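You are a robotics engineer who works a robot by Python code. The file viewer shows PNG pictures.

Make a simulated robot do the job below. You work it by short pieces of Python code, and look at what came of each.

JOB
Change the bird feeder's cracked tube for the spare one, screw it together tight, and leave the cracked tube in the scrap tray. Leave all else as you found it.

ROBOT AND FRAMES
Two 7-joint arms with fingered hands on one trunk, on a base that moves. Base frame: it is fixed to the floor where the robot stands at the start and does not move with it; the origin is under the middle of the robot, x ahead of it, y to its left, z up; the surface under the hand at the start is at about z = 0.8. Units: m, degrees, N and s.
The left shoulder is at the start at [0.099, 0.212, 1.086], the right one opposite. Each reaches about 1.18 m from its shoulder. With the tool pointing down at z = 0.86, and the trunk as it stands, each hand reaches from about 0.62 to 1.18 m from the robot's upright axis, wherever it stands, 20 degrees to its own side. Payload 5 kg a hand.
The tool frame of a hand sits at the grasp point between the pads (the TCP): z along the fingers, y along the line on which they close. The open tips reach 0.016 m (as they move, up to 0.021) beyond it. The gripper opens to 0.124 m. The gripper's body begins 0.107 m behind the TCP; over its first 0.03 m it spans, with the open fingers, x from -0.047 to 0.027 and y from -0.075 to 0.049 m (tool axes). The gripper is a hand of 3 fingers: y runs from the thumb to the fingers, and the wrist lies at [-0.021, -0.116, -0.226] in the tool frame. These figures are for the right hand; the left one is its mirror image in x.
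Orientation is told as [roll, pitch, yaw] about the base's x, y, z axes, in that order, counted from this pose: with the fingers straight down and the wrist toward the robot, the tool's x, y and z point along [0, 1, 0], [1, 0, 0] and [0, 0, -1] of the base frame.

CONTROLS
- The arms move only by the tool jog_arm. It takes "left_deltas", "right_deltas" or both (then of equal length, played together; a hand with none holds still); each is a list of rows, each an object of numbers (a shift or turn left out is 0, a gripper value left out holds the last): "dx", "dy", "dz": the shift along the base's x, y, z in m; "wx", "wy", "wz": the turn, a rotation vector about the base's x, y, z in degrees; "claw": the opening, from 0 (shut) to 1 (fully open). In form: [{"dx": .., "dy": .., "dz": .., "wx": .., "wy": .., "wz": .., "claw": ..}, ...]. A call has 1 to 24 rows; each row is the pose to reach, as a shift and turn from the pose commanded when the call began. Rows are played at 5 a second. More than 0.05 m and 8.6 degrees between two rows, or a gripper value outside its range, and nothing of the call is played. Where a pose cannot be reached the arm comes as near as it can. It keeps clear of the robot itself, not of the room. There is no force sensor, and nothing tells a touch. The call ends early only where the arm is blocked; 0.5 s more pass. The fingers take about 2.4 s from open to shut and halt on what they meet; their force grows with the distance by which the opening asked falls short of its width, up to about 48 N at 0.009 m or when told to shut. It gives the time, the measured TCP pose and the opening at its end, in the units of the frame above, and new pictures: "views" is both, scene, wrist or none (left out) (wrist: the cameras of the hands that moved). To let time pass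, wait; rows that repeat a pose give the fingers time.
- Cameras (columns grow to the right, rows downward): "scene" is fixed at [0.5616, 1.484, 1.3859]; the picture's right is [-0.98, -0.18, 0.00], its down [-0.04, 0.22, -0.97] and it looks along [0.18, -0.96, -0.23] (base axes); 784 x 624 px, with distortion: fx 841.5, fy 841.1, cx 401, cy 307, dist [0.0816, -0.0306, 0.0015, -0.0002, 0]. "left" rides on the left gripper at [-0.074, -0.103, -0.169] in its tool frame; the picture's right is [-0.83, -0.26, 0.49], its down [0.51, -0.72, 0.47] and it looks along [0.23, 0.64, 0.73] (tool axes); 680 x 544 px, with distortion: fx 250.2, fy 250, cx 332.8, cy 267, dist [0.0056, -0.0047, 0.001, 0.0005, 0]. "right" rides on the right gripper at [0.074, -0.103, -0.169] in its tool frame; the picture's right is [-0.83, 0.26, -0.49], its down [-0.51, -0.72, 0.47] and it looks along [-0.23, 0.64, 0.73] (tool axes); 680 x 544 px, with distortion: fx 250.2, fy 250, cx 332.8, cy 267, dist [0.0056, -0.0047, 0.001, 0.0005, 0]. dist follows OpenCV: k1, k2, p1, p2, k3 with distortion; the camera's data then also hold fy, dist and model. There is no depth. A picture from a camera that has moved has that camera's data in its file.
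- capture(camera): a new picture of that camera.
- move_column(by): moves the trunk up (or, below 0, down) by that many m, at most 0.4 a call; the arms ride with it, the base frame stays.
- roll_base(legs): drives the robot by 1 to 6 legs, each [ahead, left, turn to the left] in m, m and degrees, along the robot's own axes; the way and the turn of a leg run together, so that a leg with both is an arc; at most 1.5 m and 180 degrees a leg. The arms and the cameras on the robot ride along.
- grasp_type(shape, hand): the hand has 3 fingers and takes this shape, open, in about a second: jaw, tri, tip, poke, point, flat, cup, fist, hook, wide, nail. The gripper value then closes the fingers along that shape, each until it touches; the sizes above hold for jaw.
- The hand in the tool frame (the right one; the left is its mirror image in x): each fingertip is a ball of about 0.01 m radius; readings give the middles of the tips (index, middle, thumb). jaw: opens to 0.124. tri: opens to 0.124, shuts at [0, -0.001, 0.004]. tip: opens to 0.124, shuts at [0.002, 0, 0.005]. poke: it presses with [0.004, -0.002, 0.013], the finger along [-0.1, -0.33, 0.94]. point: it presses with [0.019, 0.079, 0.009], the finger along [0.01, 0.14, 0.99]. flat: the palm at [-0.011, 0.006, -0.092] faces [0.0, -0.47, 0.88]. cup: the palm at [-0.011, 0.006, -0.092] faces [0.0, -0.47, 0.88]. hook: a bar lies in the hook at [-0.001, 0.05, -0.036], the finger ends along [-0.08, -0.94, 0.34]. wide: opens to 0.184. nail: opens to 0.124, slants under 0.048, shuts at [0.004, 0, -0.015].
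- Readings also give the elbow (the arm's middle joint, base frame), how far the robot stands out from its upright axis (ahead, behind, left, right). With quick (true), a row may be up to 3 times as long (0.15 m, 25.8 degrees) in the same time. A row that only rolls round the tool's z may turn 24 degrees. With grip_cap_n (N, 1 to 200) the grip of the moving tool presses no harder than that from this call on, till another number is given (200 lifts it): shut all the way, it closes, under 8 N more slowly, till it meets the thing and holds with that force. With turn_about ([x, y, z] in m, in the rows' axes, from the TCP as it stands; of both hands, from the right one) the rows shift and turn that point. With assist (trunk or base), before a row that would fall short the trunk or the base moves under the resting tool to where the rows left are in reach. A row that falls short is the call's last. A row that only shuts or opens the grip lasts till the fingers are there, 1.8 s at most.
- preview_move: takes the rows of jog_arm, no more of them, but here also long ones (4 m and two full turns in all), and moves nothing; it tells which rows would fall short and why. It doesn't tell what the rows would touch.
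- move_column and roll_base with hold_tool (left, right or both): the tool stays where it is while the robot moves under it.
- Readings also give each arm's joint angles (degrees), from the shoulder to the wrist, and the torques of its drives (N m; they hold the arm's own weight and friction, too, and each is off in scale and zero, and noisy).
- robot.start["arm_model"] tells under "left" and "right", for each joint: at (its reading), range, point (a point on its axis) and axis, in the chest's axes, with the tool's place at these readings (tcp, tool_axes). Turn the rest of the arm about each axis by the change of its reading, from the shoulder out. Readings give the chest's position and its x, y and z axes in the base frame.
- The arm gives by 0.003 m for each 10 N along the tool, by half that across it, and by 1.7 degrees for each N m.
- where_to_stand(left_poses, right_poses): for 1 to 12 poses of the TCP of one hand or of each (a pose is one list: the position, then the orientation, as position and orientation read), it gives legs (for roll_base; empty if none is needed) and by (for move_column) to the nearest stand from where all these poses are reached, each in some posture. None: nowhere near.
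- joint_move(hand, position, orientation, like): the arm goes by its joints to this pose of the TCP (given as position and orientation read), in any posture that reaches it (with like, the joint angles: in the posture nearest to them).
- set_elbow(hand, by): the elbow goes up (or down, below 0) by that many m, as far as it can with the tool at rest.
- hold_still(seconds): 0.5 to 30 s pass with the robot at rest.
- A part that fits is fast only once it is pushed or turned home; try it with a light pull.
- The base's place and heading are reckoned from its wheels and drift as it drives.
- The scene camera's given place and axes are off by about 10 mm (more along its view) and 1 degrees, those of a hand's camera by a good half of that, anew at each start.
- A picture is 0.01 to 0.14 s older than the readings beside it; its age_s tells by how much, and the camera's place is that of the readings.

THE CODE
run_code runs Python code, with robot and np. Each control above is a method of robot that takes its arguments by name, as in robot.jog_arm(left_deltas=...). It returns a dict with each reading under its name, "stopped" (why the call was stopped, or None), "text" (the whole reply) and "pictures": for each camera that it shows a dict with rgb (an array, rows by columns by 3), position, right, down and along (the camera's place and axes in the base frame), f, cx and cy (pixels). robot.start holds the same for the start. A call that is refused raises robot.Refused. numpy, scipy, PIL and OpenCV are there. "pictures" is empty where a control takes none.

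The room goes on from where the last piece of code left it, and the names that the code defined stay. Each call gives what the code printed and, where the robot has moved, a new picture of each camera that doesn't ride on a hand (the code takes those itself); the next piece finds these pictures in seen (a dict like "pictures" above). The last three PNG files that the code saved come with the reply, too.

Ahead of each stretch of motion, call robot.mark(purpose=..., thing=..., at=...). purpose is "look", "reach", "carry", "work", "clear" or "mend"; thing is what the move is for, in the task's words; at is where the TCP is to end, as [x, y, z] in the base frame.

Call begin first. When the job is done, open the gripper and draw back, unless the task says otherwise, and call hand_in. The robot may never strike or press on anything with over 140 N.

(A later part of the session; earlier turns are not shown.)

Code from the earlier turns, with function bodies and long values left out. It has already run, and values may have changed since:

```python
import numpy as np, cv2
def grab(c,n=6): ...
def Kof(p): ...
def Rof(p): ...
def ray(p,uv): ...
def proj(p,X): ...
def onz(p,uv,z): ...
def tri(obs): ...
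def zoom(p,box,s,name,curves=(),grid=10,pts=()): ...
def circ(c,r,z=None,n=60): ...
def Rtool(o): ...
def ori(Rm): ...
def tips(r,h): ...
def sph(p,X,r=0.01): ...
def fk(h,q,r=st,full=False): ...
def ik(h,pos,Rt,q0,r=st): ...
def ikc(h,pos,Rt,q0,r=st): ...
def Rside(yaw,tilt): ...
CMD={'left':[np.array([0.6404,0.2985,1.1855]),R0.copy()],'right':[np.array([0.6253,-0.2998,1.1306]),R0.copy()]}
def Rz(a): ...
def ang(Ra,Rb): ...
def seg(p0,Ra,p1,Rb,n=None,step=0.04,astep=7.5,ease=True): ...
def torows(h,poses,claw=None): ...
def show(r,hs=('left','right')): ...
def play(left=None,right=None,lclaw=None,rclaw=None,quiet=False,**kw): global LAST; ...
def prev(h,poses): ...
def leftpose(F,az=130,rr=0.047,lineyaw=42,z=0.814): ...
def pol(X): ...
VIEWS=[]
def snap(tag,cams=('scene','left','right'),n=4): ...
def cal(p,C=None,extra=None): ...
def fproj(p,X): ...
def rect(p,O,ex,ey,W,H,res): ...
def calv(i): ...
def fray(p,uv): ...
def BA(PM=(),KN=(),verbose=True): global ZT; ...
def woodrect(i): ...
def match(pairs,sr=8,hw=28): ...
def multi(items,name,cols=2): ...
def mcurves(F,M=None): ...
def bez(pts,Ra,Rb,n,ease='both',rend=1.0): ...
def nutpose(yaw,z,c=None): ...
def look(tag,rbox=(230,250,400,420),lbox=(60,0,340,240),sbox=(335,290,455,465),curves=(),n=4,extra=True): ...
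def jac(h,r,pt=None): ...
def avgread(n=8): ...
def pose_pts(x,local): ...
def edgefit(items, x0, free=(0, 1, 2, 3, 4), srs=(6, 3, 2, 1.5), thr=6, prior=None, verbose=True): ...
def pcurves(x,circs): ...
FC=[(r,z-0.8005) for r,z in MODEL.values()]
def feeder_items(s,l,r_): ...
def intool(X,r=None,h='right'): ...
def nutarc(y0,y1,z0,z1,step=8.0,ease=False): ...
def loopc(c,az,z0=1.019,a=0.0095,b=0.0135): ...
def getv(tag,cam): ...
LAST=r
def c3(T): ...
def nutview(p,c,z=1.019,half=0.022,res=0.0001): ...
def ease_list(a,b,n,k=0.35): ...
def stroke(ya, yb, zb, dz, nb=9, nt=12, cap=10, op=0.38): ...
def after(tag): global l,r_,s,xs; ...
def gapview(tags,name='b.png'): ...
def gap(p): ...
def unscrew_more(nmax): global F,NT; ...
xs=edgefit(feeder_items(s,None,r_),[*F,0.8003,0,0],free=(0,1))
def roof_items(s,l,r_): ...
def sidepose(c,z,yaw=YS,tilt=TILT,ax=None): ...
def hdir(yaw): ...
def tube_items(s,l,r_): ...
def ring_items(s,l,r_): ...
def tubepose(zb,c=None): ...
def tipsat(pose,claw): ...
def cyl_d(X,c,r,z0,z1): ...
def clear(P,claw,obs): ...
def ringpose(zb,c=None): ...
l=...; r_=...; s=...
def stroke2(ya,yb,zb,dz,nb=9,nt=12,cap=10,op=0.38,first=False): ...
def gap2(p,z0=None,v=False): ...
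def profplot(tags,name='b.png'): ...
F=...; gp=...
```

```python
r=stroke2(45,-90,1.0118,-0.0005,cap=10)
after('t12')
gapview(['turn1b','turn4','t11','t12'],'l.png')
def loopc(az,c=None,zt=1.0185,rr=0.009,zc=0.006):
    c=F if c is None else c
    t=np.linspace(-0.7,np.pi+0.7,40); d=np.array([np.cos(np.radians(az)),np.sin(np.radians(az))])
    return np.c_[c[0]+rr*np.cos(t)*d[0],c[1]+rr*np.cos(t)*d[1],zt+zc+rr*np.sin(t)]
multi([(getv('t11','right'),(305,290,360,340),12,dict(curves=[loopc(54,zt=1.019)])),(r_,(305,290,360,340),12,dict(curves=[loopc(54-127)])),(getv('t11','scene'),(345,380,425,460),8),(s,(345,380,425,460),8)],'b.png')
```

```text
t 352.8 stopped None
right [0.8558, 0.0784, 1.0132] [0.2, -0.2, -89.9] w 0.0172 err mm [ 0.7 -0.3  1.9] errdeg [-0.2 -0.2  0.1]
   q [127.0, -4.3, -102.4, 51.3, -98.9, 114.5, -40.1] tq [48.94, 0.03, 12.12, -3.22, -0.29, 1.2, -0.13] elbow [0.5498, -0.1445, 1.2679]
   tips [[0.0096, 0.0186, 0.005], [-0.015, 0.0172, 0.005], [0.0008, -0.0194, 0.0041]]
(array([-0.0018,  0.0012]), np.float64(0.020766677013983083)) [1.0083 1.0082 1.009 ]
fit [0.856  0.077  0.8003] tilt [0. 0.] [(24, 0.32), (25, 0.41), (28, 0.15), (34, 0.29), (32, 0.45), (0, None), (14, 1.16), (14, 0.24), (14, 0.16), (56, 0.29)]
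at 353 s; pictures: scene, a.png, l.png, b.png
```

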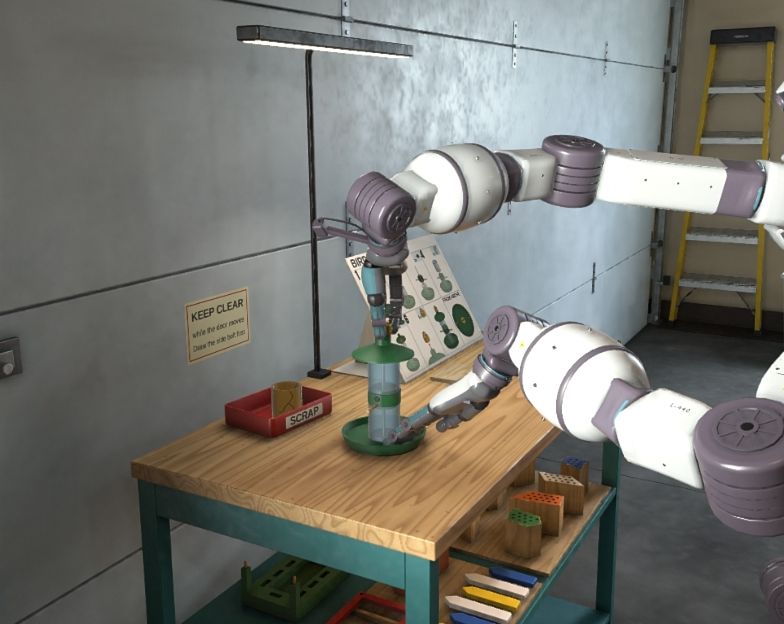

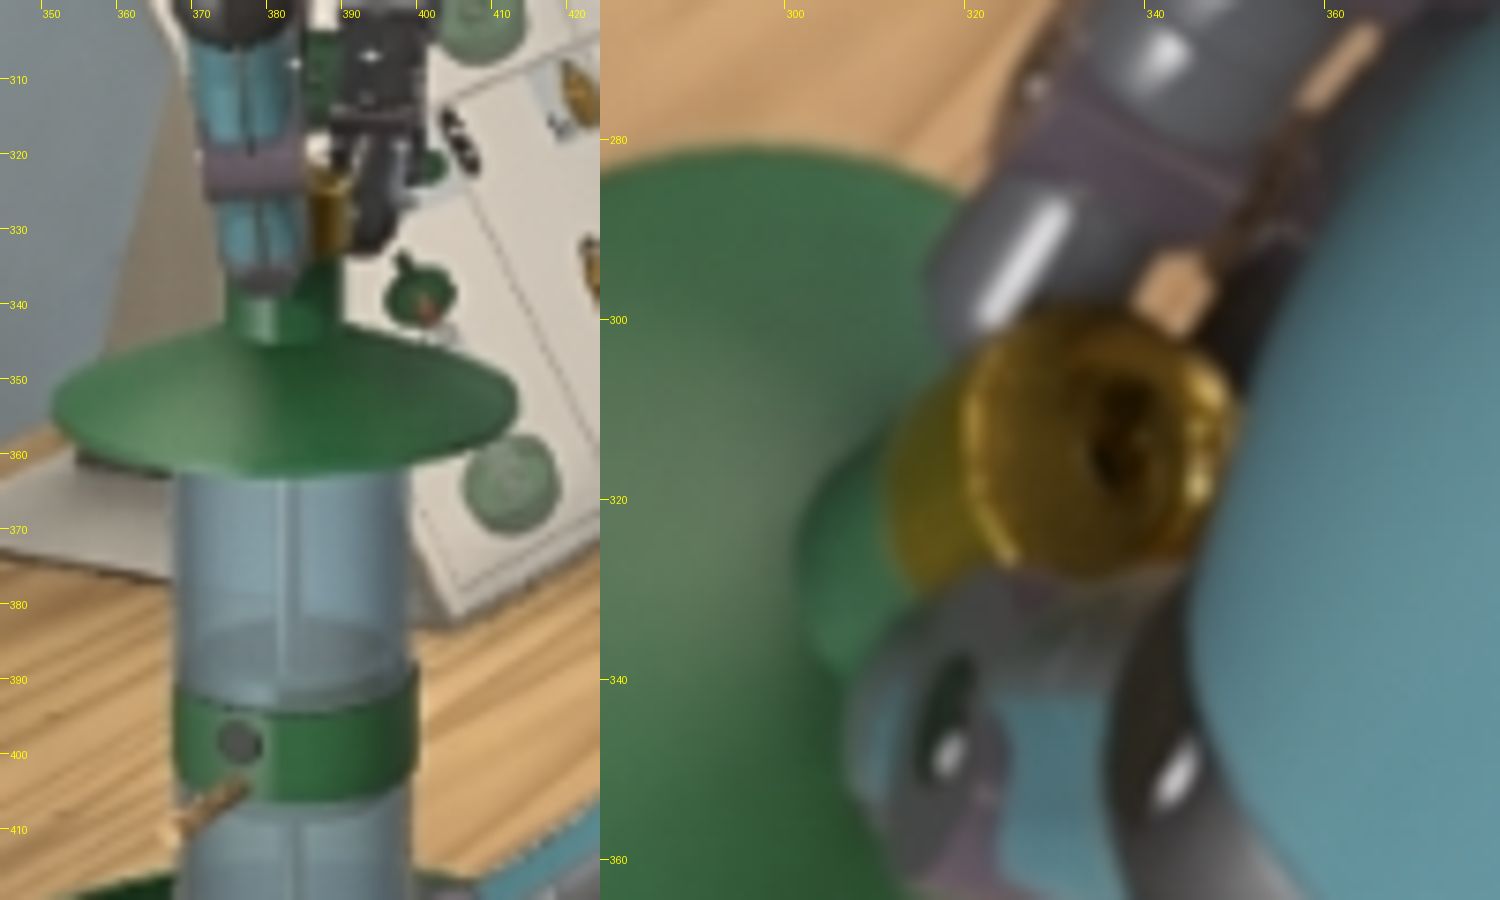

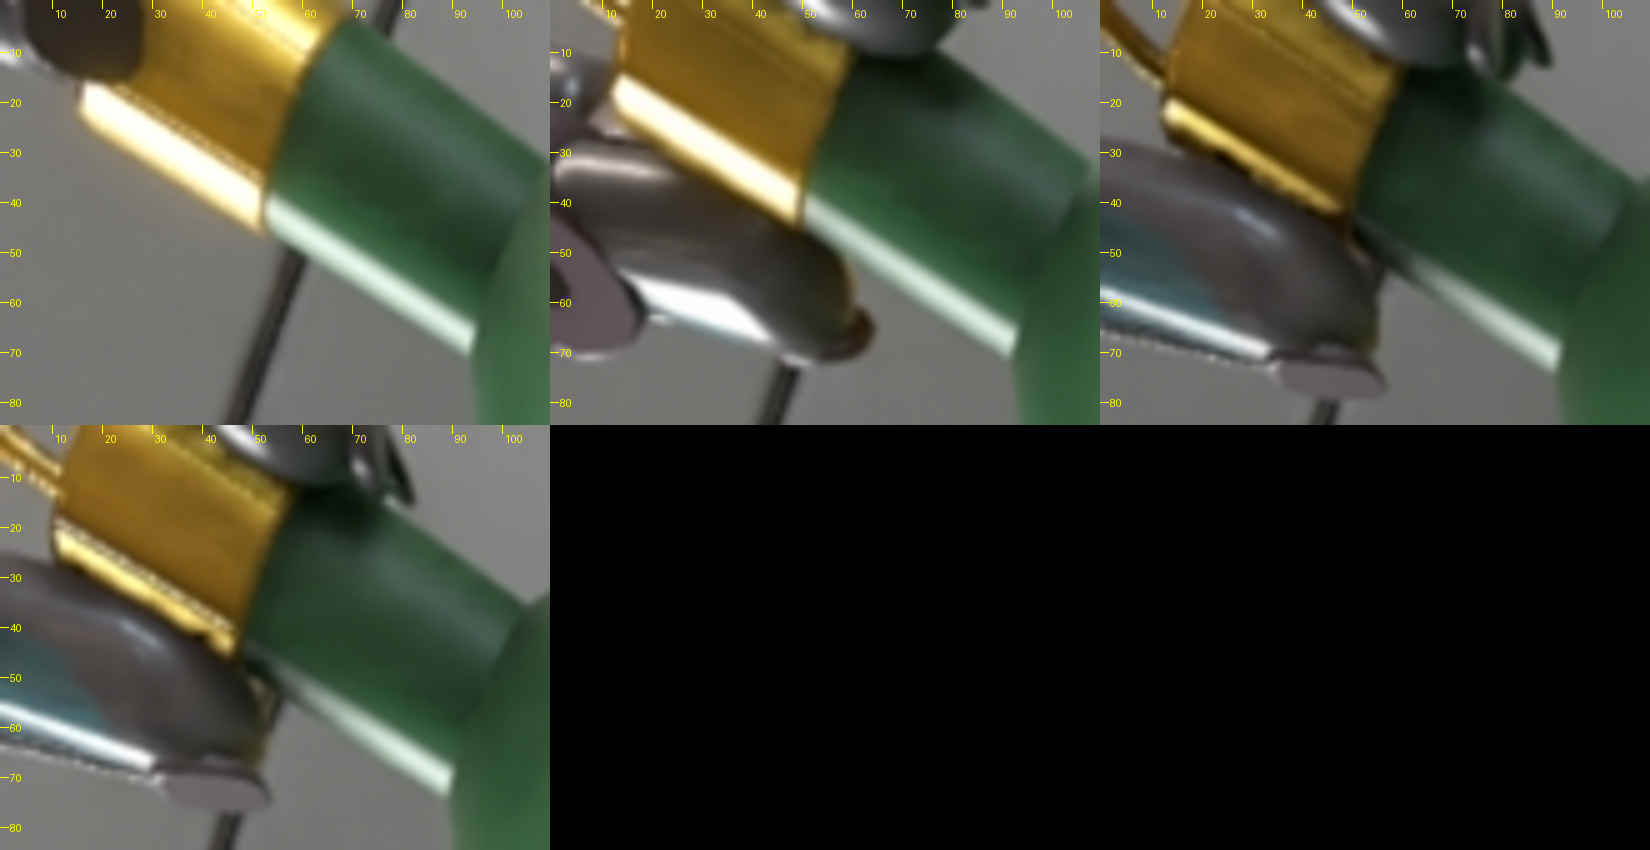

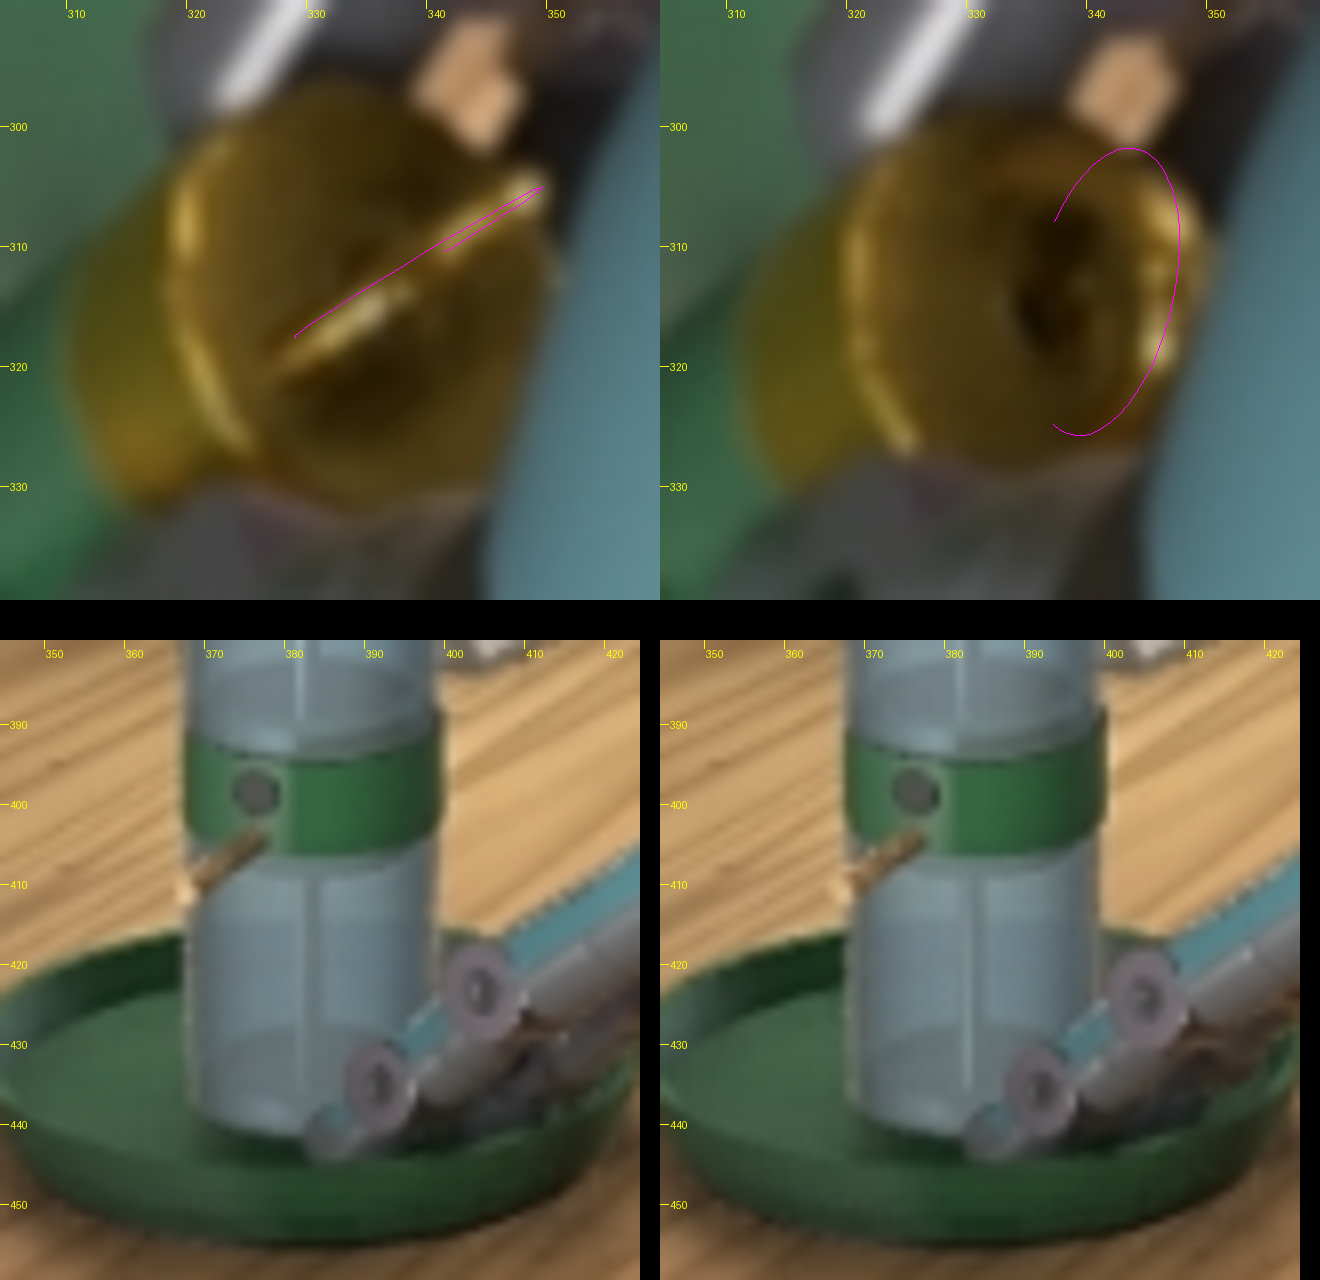

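```python
F=np.array([0.8557,0.0774])
r=stroke2(-15,-80,1.0103,0.0,nb=6,nt=9,cap=30)
after('t13')
multi([(getv('t12','right'),(305,290,360,340),12,dict(curves=[loopc(122)])),(r_,(305,290,360,340),12,dict(curves=[loopc(76)])),(getv('t12','scene'),(345,380,425,460),8),(s,(345,380,425,460),8)],'b.png')
```

```text
t 358.5 stopped None
right [0.8525, 0.0743, 1.0128] [-0.1, -0.1, -80.2] w 0.0044 err mm [-2.5 -4.2  2.5] errdeg [-0.1  0.1 -0.2]
   q [130.1, -1.7, -105.6, 58.2, -98.2, 109.7, -45.4] tq [46.93, -3.02, 14.01, -3.23, -0.21, -1.07, -0.15] elbow [0.5502, -0.1621, 1.2846]
   tips [[0.0139, 0.0078, 0.0032], [-0.0205, 0.0137, 0.003], [-0.0034, 0.0139, -0.0069]]
(array([-0.0114, -0.0363]), np.float64(0.050797743236471925)) [1.0096 1.0099 1.0197]
fit [0.8617 0.0813 0.8003] tilt [0. 0.] [(11, 0.36), (25, 0.18), (34, 0.51), (24, 0.56), (32, 0.39), (14, 1.01), (14, 0.77), (14, 0.18), (14, 0.19), (31, 0.85)]
at 359 s; pictures: scene, a.png, l.png, b.png
```

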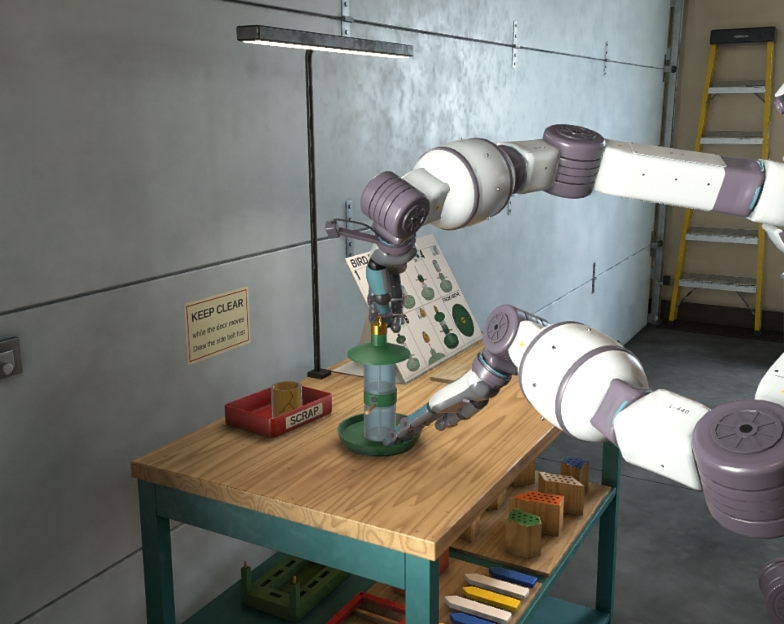

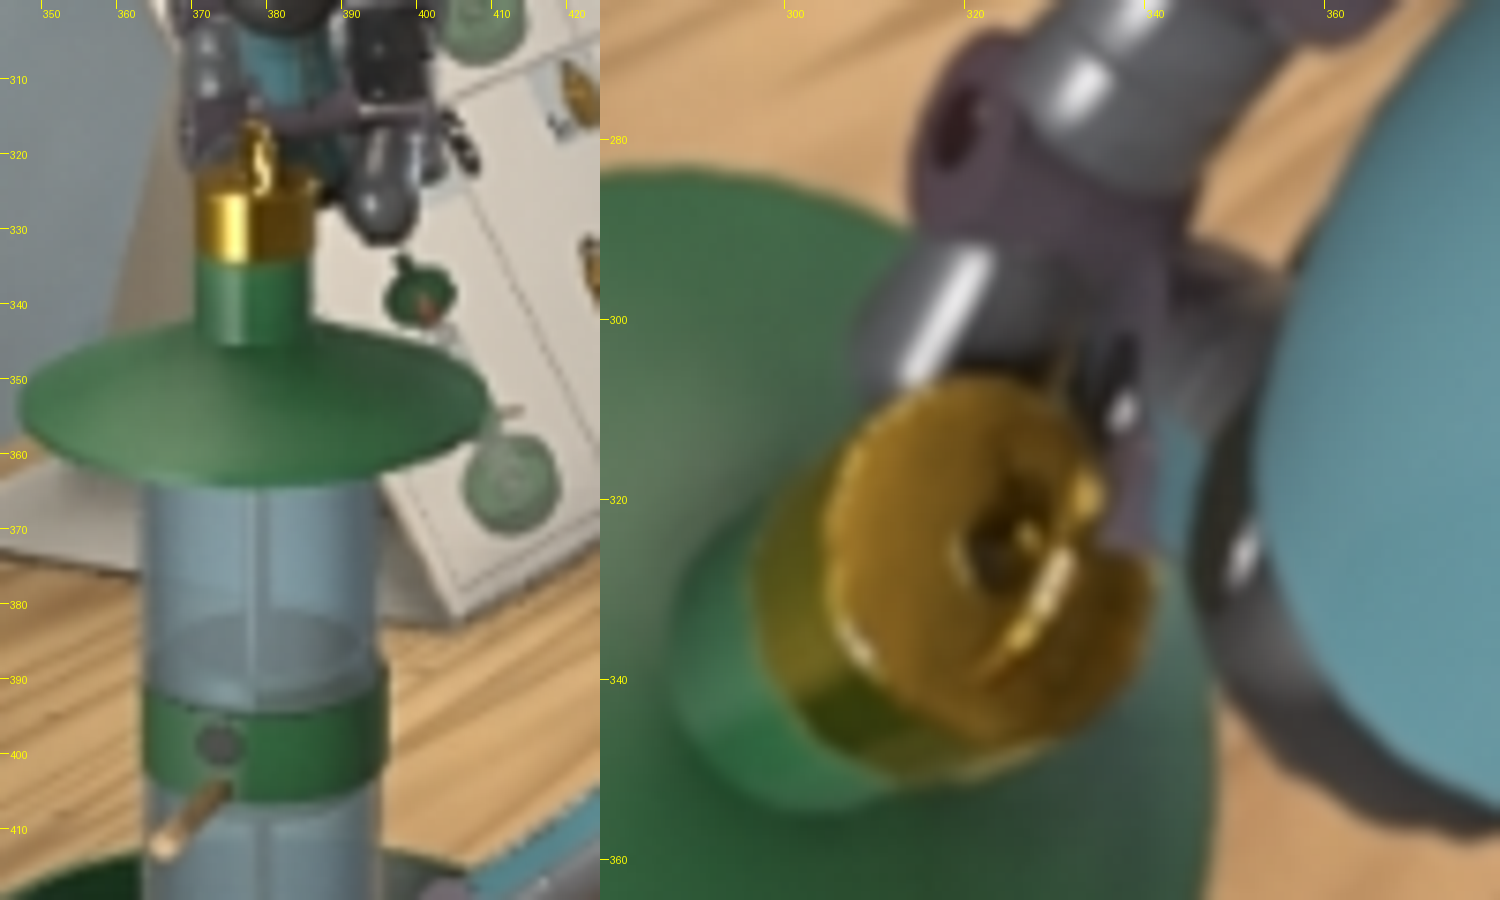

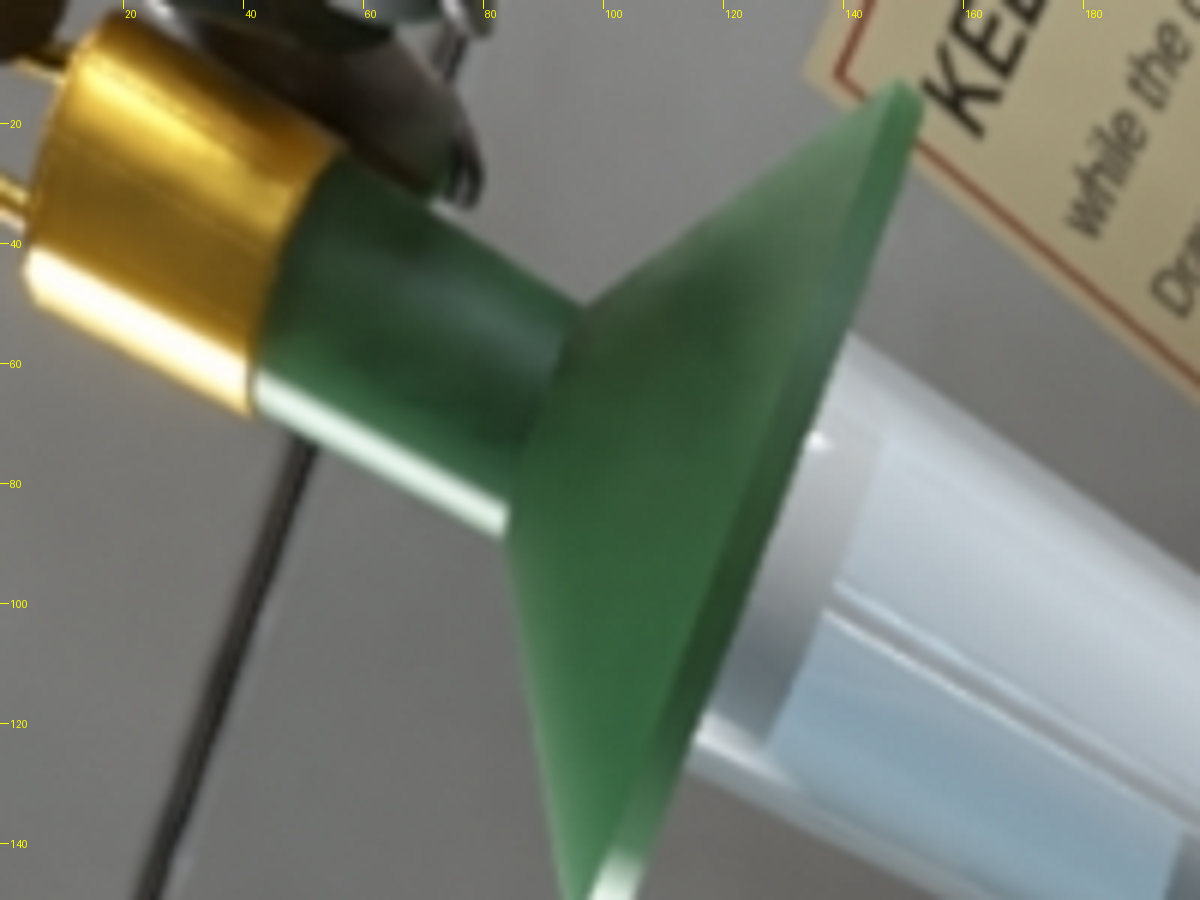

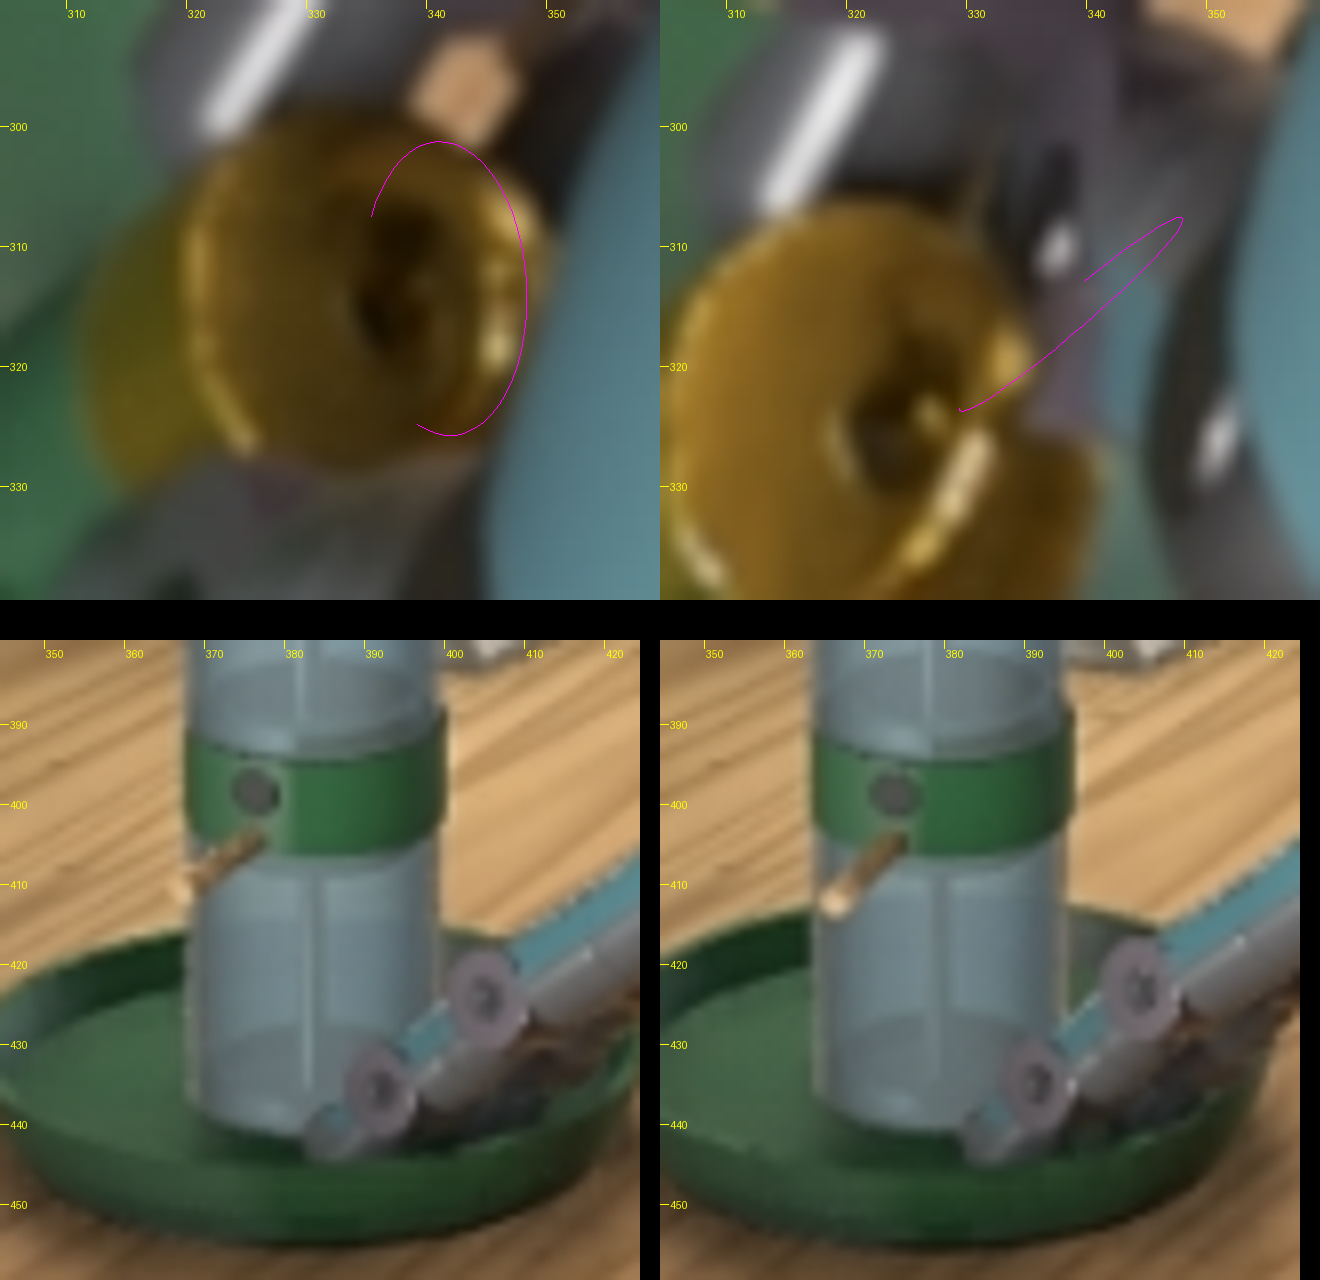

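```python
xs=edgefit(feeder_items(s,l,None),[0.862,0.077,0.802,np.radians(-3),0],srs=(6,4,3,2,1.5))
print('nut',pose_pts(xs,np.array([[0,0,0.21]])), tips(LAST,'right')); show(LAST,['left']); print(tips(LAST,'left'))
cv=pcurves(xs,FC)
multi([(s,(330,270,440,465),5,dict(curves=cv)),(l,(0,0,360,260),3,dict(curves=cv,grid=20))],'a.png')
zoom(r_,(220,180,480,440),4,'b.png',grid=20)
```

```text
fit [0.8616 0.0794 0.8023] tilt [-2.96 -1.09] [(25, 0.35), (25, 0.46), (22, 0.68), (24, 1.12), (33, 0.29), (14, 0.29), (14, 0.16), (13, 1.34), (13, 1.31), (20, 0.25), (32, 0.28), (30, 0.68), (13, 0.92), (12, 1.04), (14, 0.46), (14, 0.15)]
nut [[0.8577 0.0902 1.012 ]] [[0.8675 0.069  1.0096]
 [0.8346 0.0573 1.0099]
 [0.8515 0.06   1.0197]]
t 358.5 stopped None
left [0.7164, 0.1801, 0.8058] [13.1, 5.7, -27.9] w 0.1191 err mm [ 4.6 -2.8 14.4] errdeg [-2.2 -4.3  0.2]
   q [78.7, 47.8, -60.0, 113.0, 40.0, -74.9, 24.9] tq [16.2, 13.84, 2.55, 1.57, 2.49, -3.07, -0.65] elbow [0.3494, 0.5449, 0.9936]
   tips [[-0.0166, 0.1182, -0.0312], [0.0154, 0.1301, -0.0236], [-0.0508, 0.0693, -0.058]]
[[0.8118 0.1033 0.8206]
 [0.8376 0.1268 0.8192]
 [0.752  0.0904 0.8437]]
at 359 s; pictures: b.png
```

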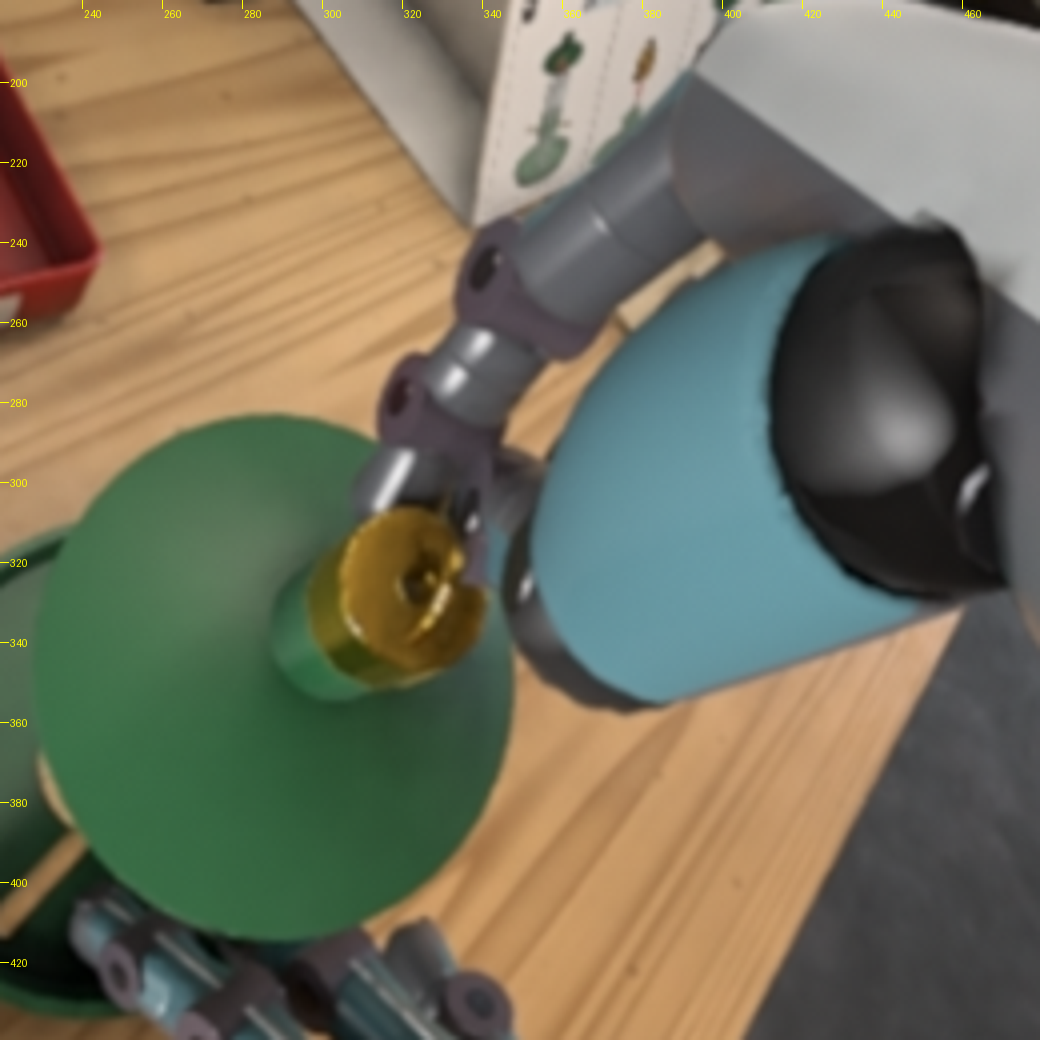

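```python
pa,Ra_=CMD['right']
P=bez([pa,pa+[-0.002,-0.014,0.005],pa+[-0.002,-0.024,0.008],pa+[0.0,-0.024,0.020]],Ra_,Ra_,10)
robot.mark(purpose='mend',thing='bird feeder',at=[float(v) for v in P[-1][0]])
r=play(right=P,grip_cap_n=10)
after('t14')
xs=edgefit(feeder_items(s,l,r_),[0.862,0.079,0.8003,0,0],srs=(6,4,3,2,1.5)); show(LAST,['left']); print(tips(LAST,'left'))
cv=pcurves(xs,FC)
multi([(s,(330,270,440,465),5,dict(curves=cv)),(l,(0,0,360,260),3,dict(curves=cv,grid=20))],'b.png')
```

```text
t 361.2 stopped None
right [0.8537, 0.0541, 1.0302] [-0.1, -0.2, -79.9] w 0.0 err mm [-1.3 -0.4 -0.1] errdeg [-0.2  0.1  0.1]
   q [132.1, 0.4, -108.0, 60.7, -95.6, 108.3, -45.8] tq [49.55, 2.69, 13.22, -5.87, -1.1, 0.73, 0.0] elbow [0.5455, -0.1797, 1.3103]
   tips [[0.0091, 0.0051, 0.0046], [-0.0156, 0.0073, 0.0041], [-0.0021, 0.0088, -0.0039]]
(array([-0.0057, -0.0207]), np.float64(0.029760495149721913)) [1.0256 1.0262 1.0341]
fit [0.8624 0.0797 0.8003] tilt [0. 0.] [(24, 0.34), (25, 0.42), (34, 0.13), (33, 0.33), (31, 0.6), (14, 1.26), (14, 1.04), (14, 0.19), (14, 0.07), (84, 0.21)]
fit [0.8616 0.0773 0.7988] tilt [-0.29  0.22] [(24, 0.31), (25, 0.13), (33, 0.7), (28, 0.73), (33, 0.22), (14, 0.81), (14, 0.56), (14, 0.01), (14, 0.13), (20, 0.28), (32, 0.16), (31, 0.8), (11, 0.77), (10, 1.15), (14, 0.07), (14, 0.23), (69, 0.56)]
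t 361.2 stopped None
left [0.715, 0.181, 0.8048] [13.0, 5.6, -28.3] w 0.0 err mm [ 3.2 -1.9 13.4] errdeg [-2.4 -4.4 -0.1]
   q [78.0, 47.8, -60.4, 112.5, 39.9, -74.2, 24.7] tq [18.38, 12.11, 2.65, -0.49, 2.11, -2.59, -0.61] elbow [0.3473, 0.545, 1.0008]
   tips [[-0.0166, 0.119, -0.0301], [0.0147, 0.1306, -0.0241], [-0.0508, 0.0693, -0.058]]
[[0.8106 0.1035 0.8187]
 [0.836  0.126  0.8187]
 [0.7499 0.0911 0.8429]]
at 361 s; pictures: scene, a.png, l.png
```

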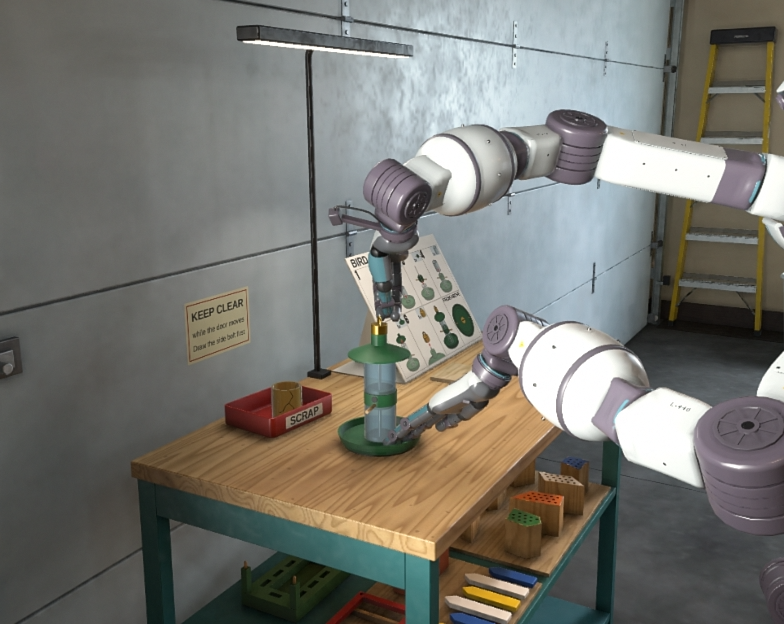

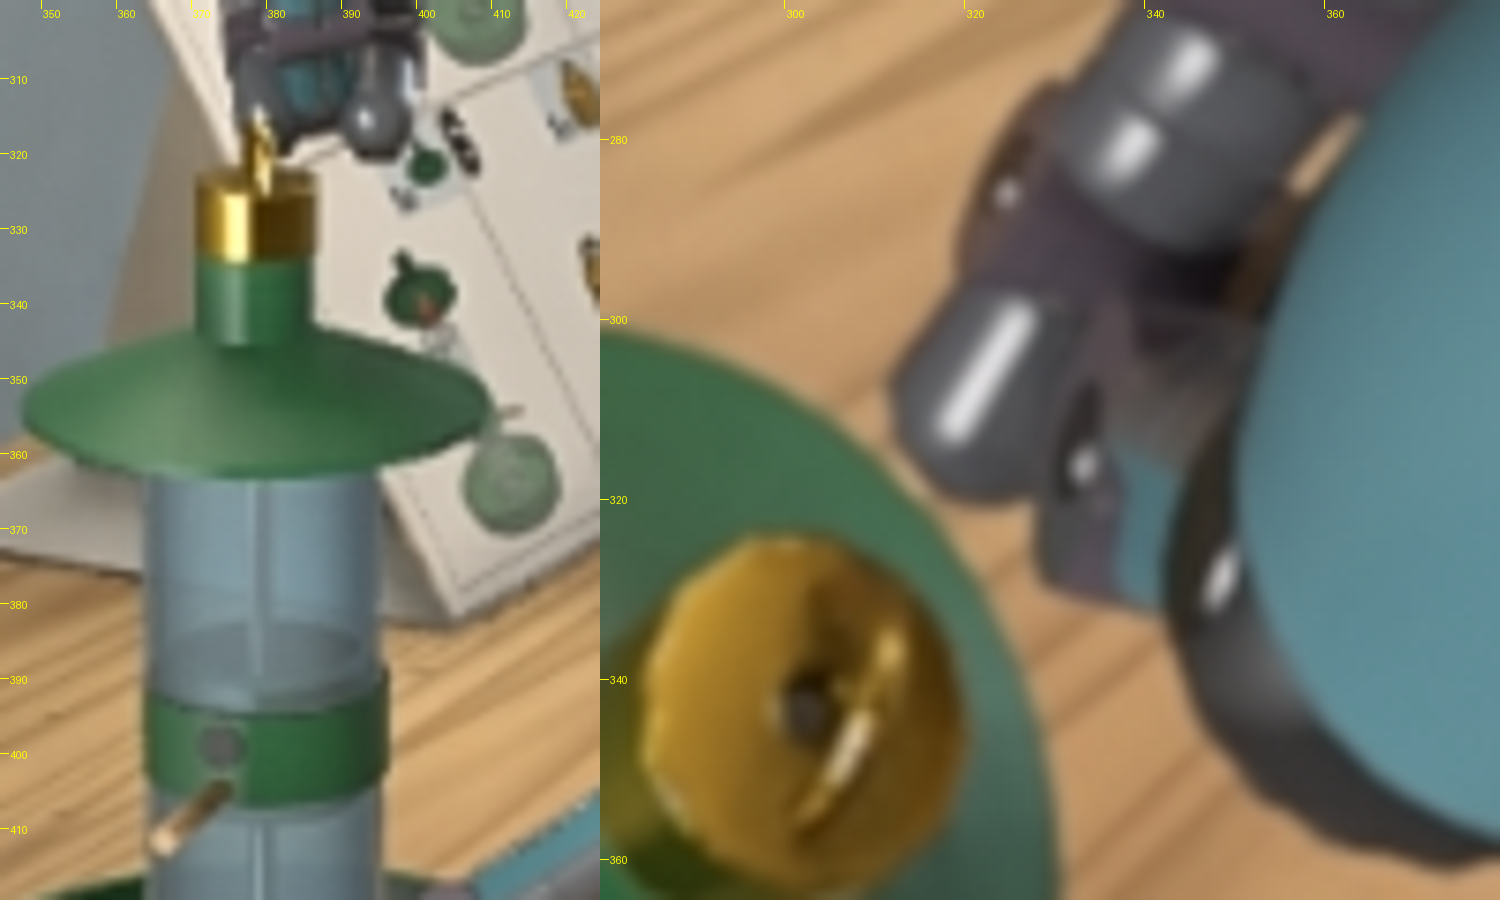

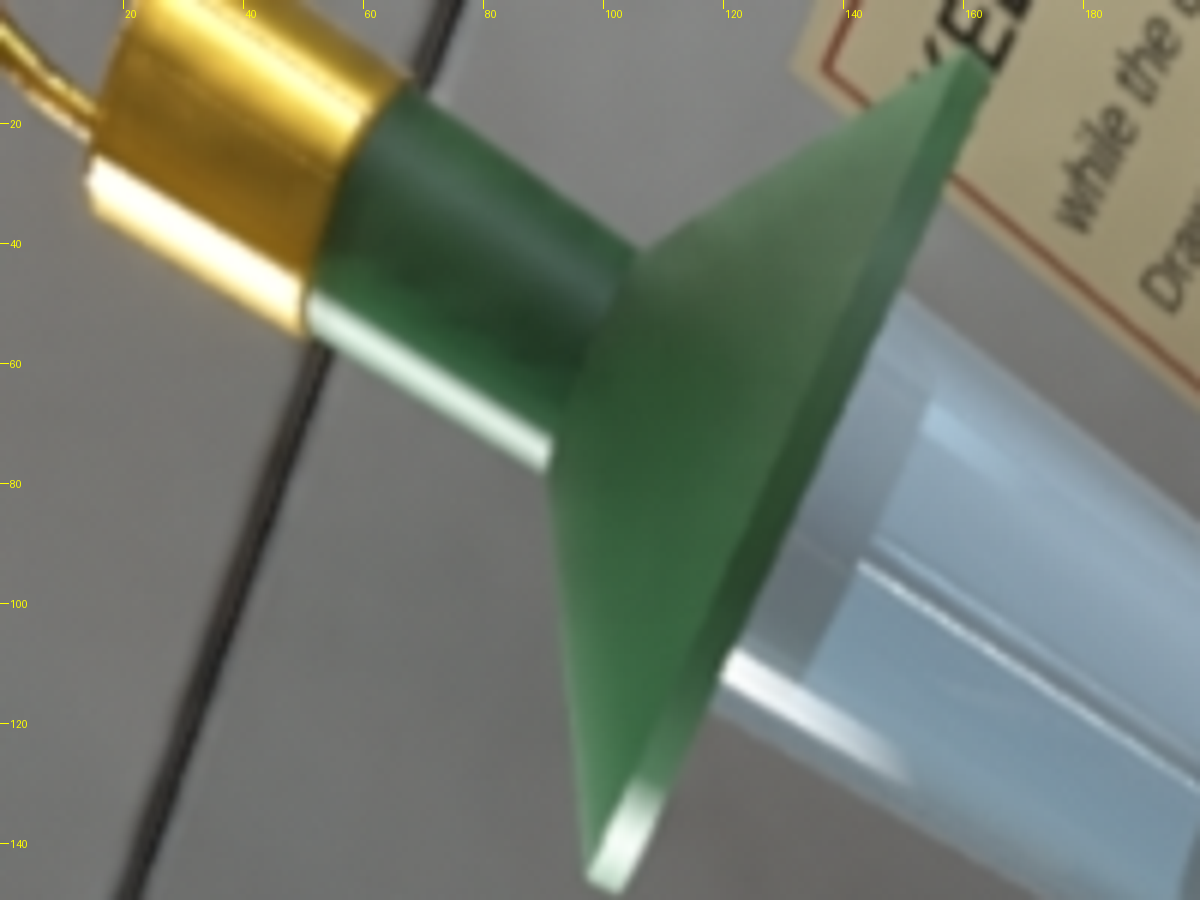

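```python
print([(v['tag'],v['cam']) for v in VIEWS][:60])
xs=edgefit(feeder_items(s,None,r_),[0.862,0.079,0.8003,0,0],free=(0,1))
F=xs[:2].copy()
def perchc(az,c): 
    d=np.array([np.cos(np.radians(az)),np.sin(np.radians(az)),0]); c=np.array([c[0],c[1],0.881]); return np.array([c-0.07*d,c+0.07*d])
multi([(r_,(280,315,330,370),14,dict(curves=[loopc(a,rr=0.0085,zc=0.004) for a in (80,90,100)])),(s,(355,385,405,425),16,dict(curves=[perchc(a,F) for a in (76,82)])),(l,(170,70,300,220),5,dict(curves=[perchc(a,F) for a in (76,82)])),(s,(365,308,392,338),24,dict(curves=[loopc(a,rr=0.0085,zc=0.004) for a in (80,100)]))],'b.png')
```

```text
[('start', 'scene'), ('start', 'left'), ('start', 'right'), ('flat', 'scene'), ('flat', 'left'), ('flat', 'right'), ('hover', 'scene'), ('hover', 'left'), ('hover', 'right'), ('atnut', 'scene'), ('atnut', 'left'), ('atnut', 'right'), ('gripnut', 'scene'), ('gripnut', 'left'), ('gripnut', 'right'), ('slip', 'scene'), ('slip', 'left'), ('slip', 'right'), ('upright', 'scene'), ('upright', 'left'), ('upright', 'right'), ('atnut2', 'scene'), ('atnut2', 'left'), ('atnut2', 'right'), ('grip2', 'scene'), ('grip2', 'left'), ('grip2', 'right'), ('turn1', 'scene'), ('turn1', 'left'), ('turn1', 'right'), ('turn1b', 'scene'), ('turn1b', 'left'), ('turn1b', 'right'), ('grip3', 'scene'), ('grip3', 'left'), ('grip3', 'right'), ('turn2', 'scene'), ('turn2', 'left'), ('turn2', 'right'), ('grip4', 'scene'), ('grip4', 'left'), ('grip4', 'right'), ('turn3', 'scene'), ('turn3', 'left'), ('turn3', 'right'), ('turn4', 'scene'), ('turn4', 'left'), ('turn4', 'right'), ('turn5', 'scene'), ('turn5', 'left'), ('turn5', 'right'), ('turn6', 'scene'), ('turn6', 'left'), ('turn6', 'right'), ('turn7', 'scene'), ('turn7', 'left'), ('turn7', 'right'), ('turn8', 'scene'), ('turn8',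 'left'), ('turn8', 'right')]
fit [0.8624 0.0797 0.8003] tilt [0. 0.] [(24, 0.34), (25, 0.42), (34, 0.13), (33, 0.34), (31, 0.6), (14, 1.26), (14, 1.04), (14, 0.19), (14, 0.07), (84, 0.21)]
at 361 s; pictures: b.png
```

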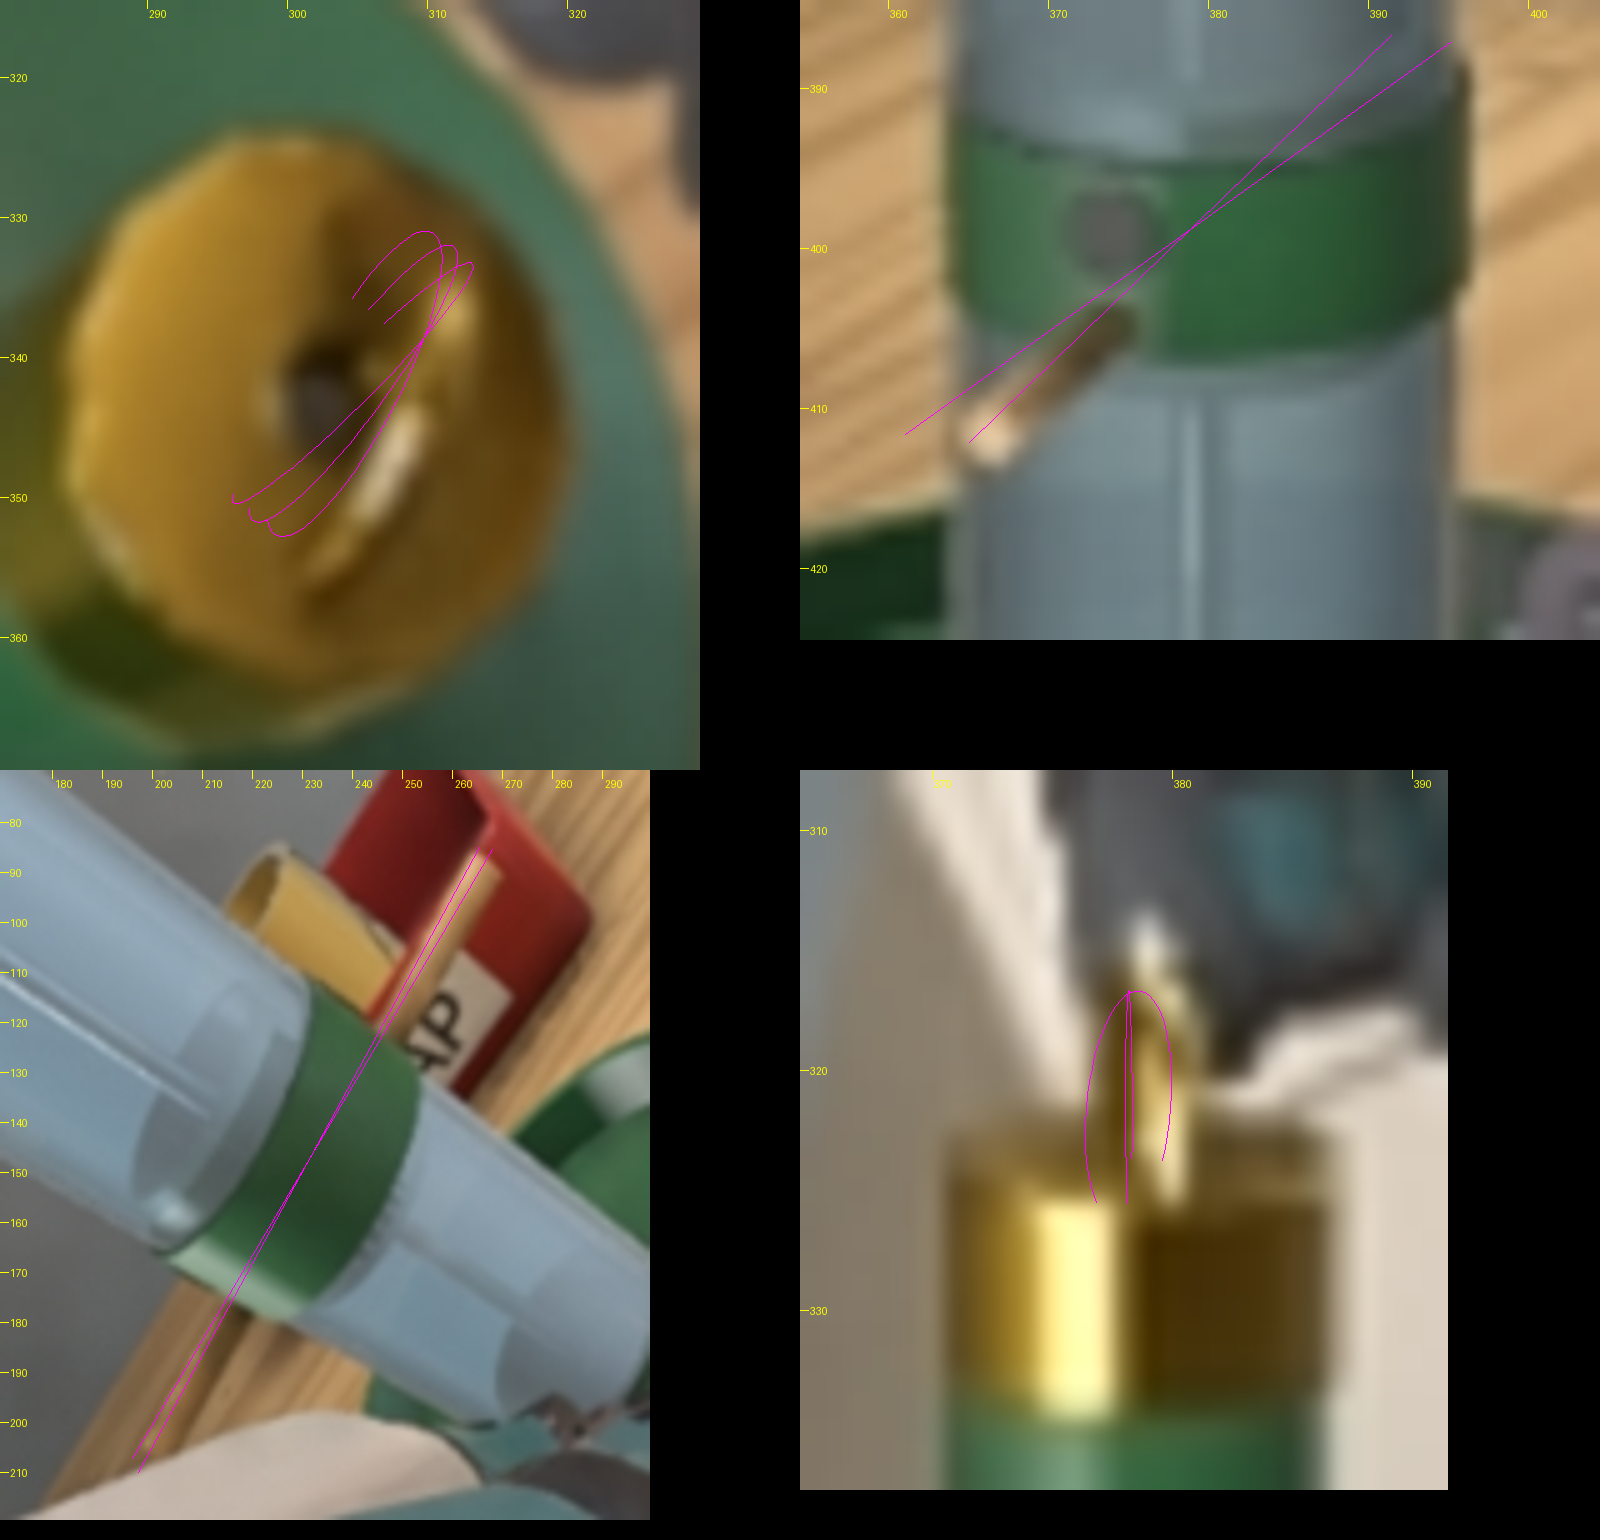

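```python
items=[]
for t in ['start','hover','atnut2','turn1b']:
    sv,rv=getv(t,'scene'),getv(t,'right')
    x_=edgefit(feeder_items(sv,None,rv if t!='start' else None),[0.851,0.081,0.8003,0,0],free=(0,1) if t!='start' else (0,),verbose=False); print(t,x_[:2])
    cv=[loopc(a,x_[:2],rr=0.009,zc=0.005) for a in (76,)]+[perchc(76,x_[:2])]
    items.append((sv,(365,308,405,348),11,dict(curves=cv)))
    items.append((sv,(355,380,405,420),9,dict(curves=cv)))
    u,v=proj(rv,[*x_[:2],1.02])[0].astype(int)
    items.append((rv,(u-25,v-25,u+25,v+25),9,dict(curves=cv)))
multi(items,'b.png',cols=3)
```

```text
start [0.8504 0.081 ]
hover [0.8503 0.082 ]
atnut2 [0.8485 0.0783]
turn1b [0.8508 0.0774]
at 361 s; pictures: b.png
```

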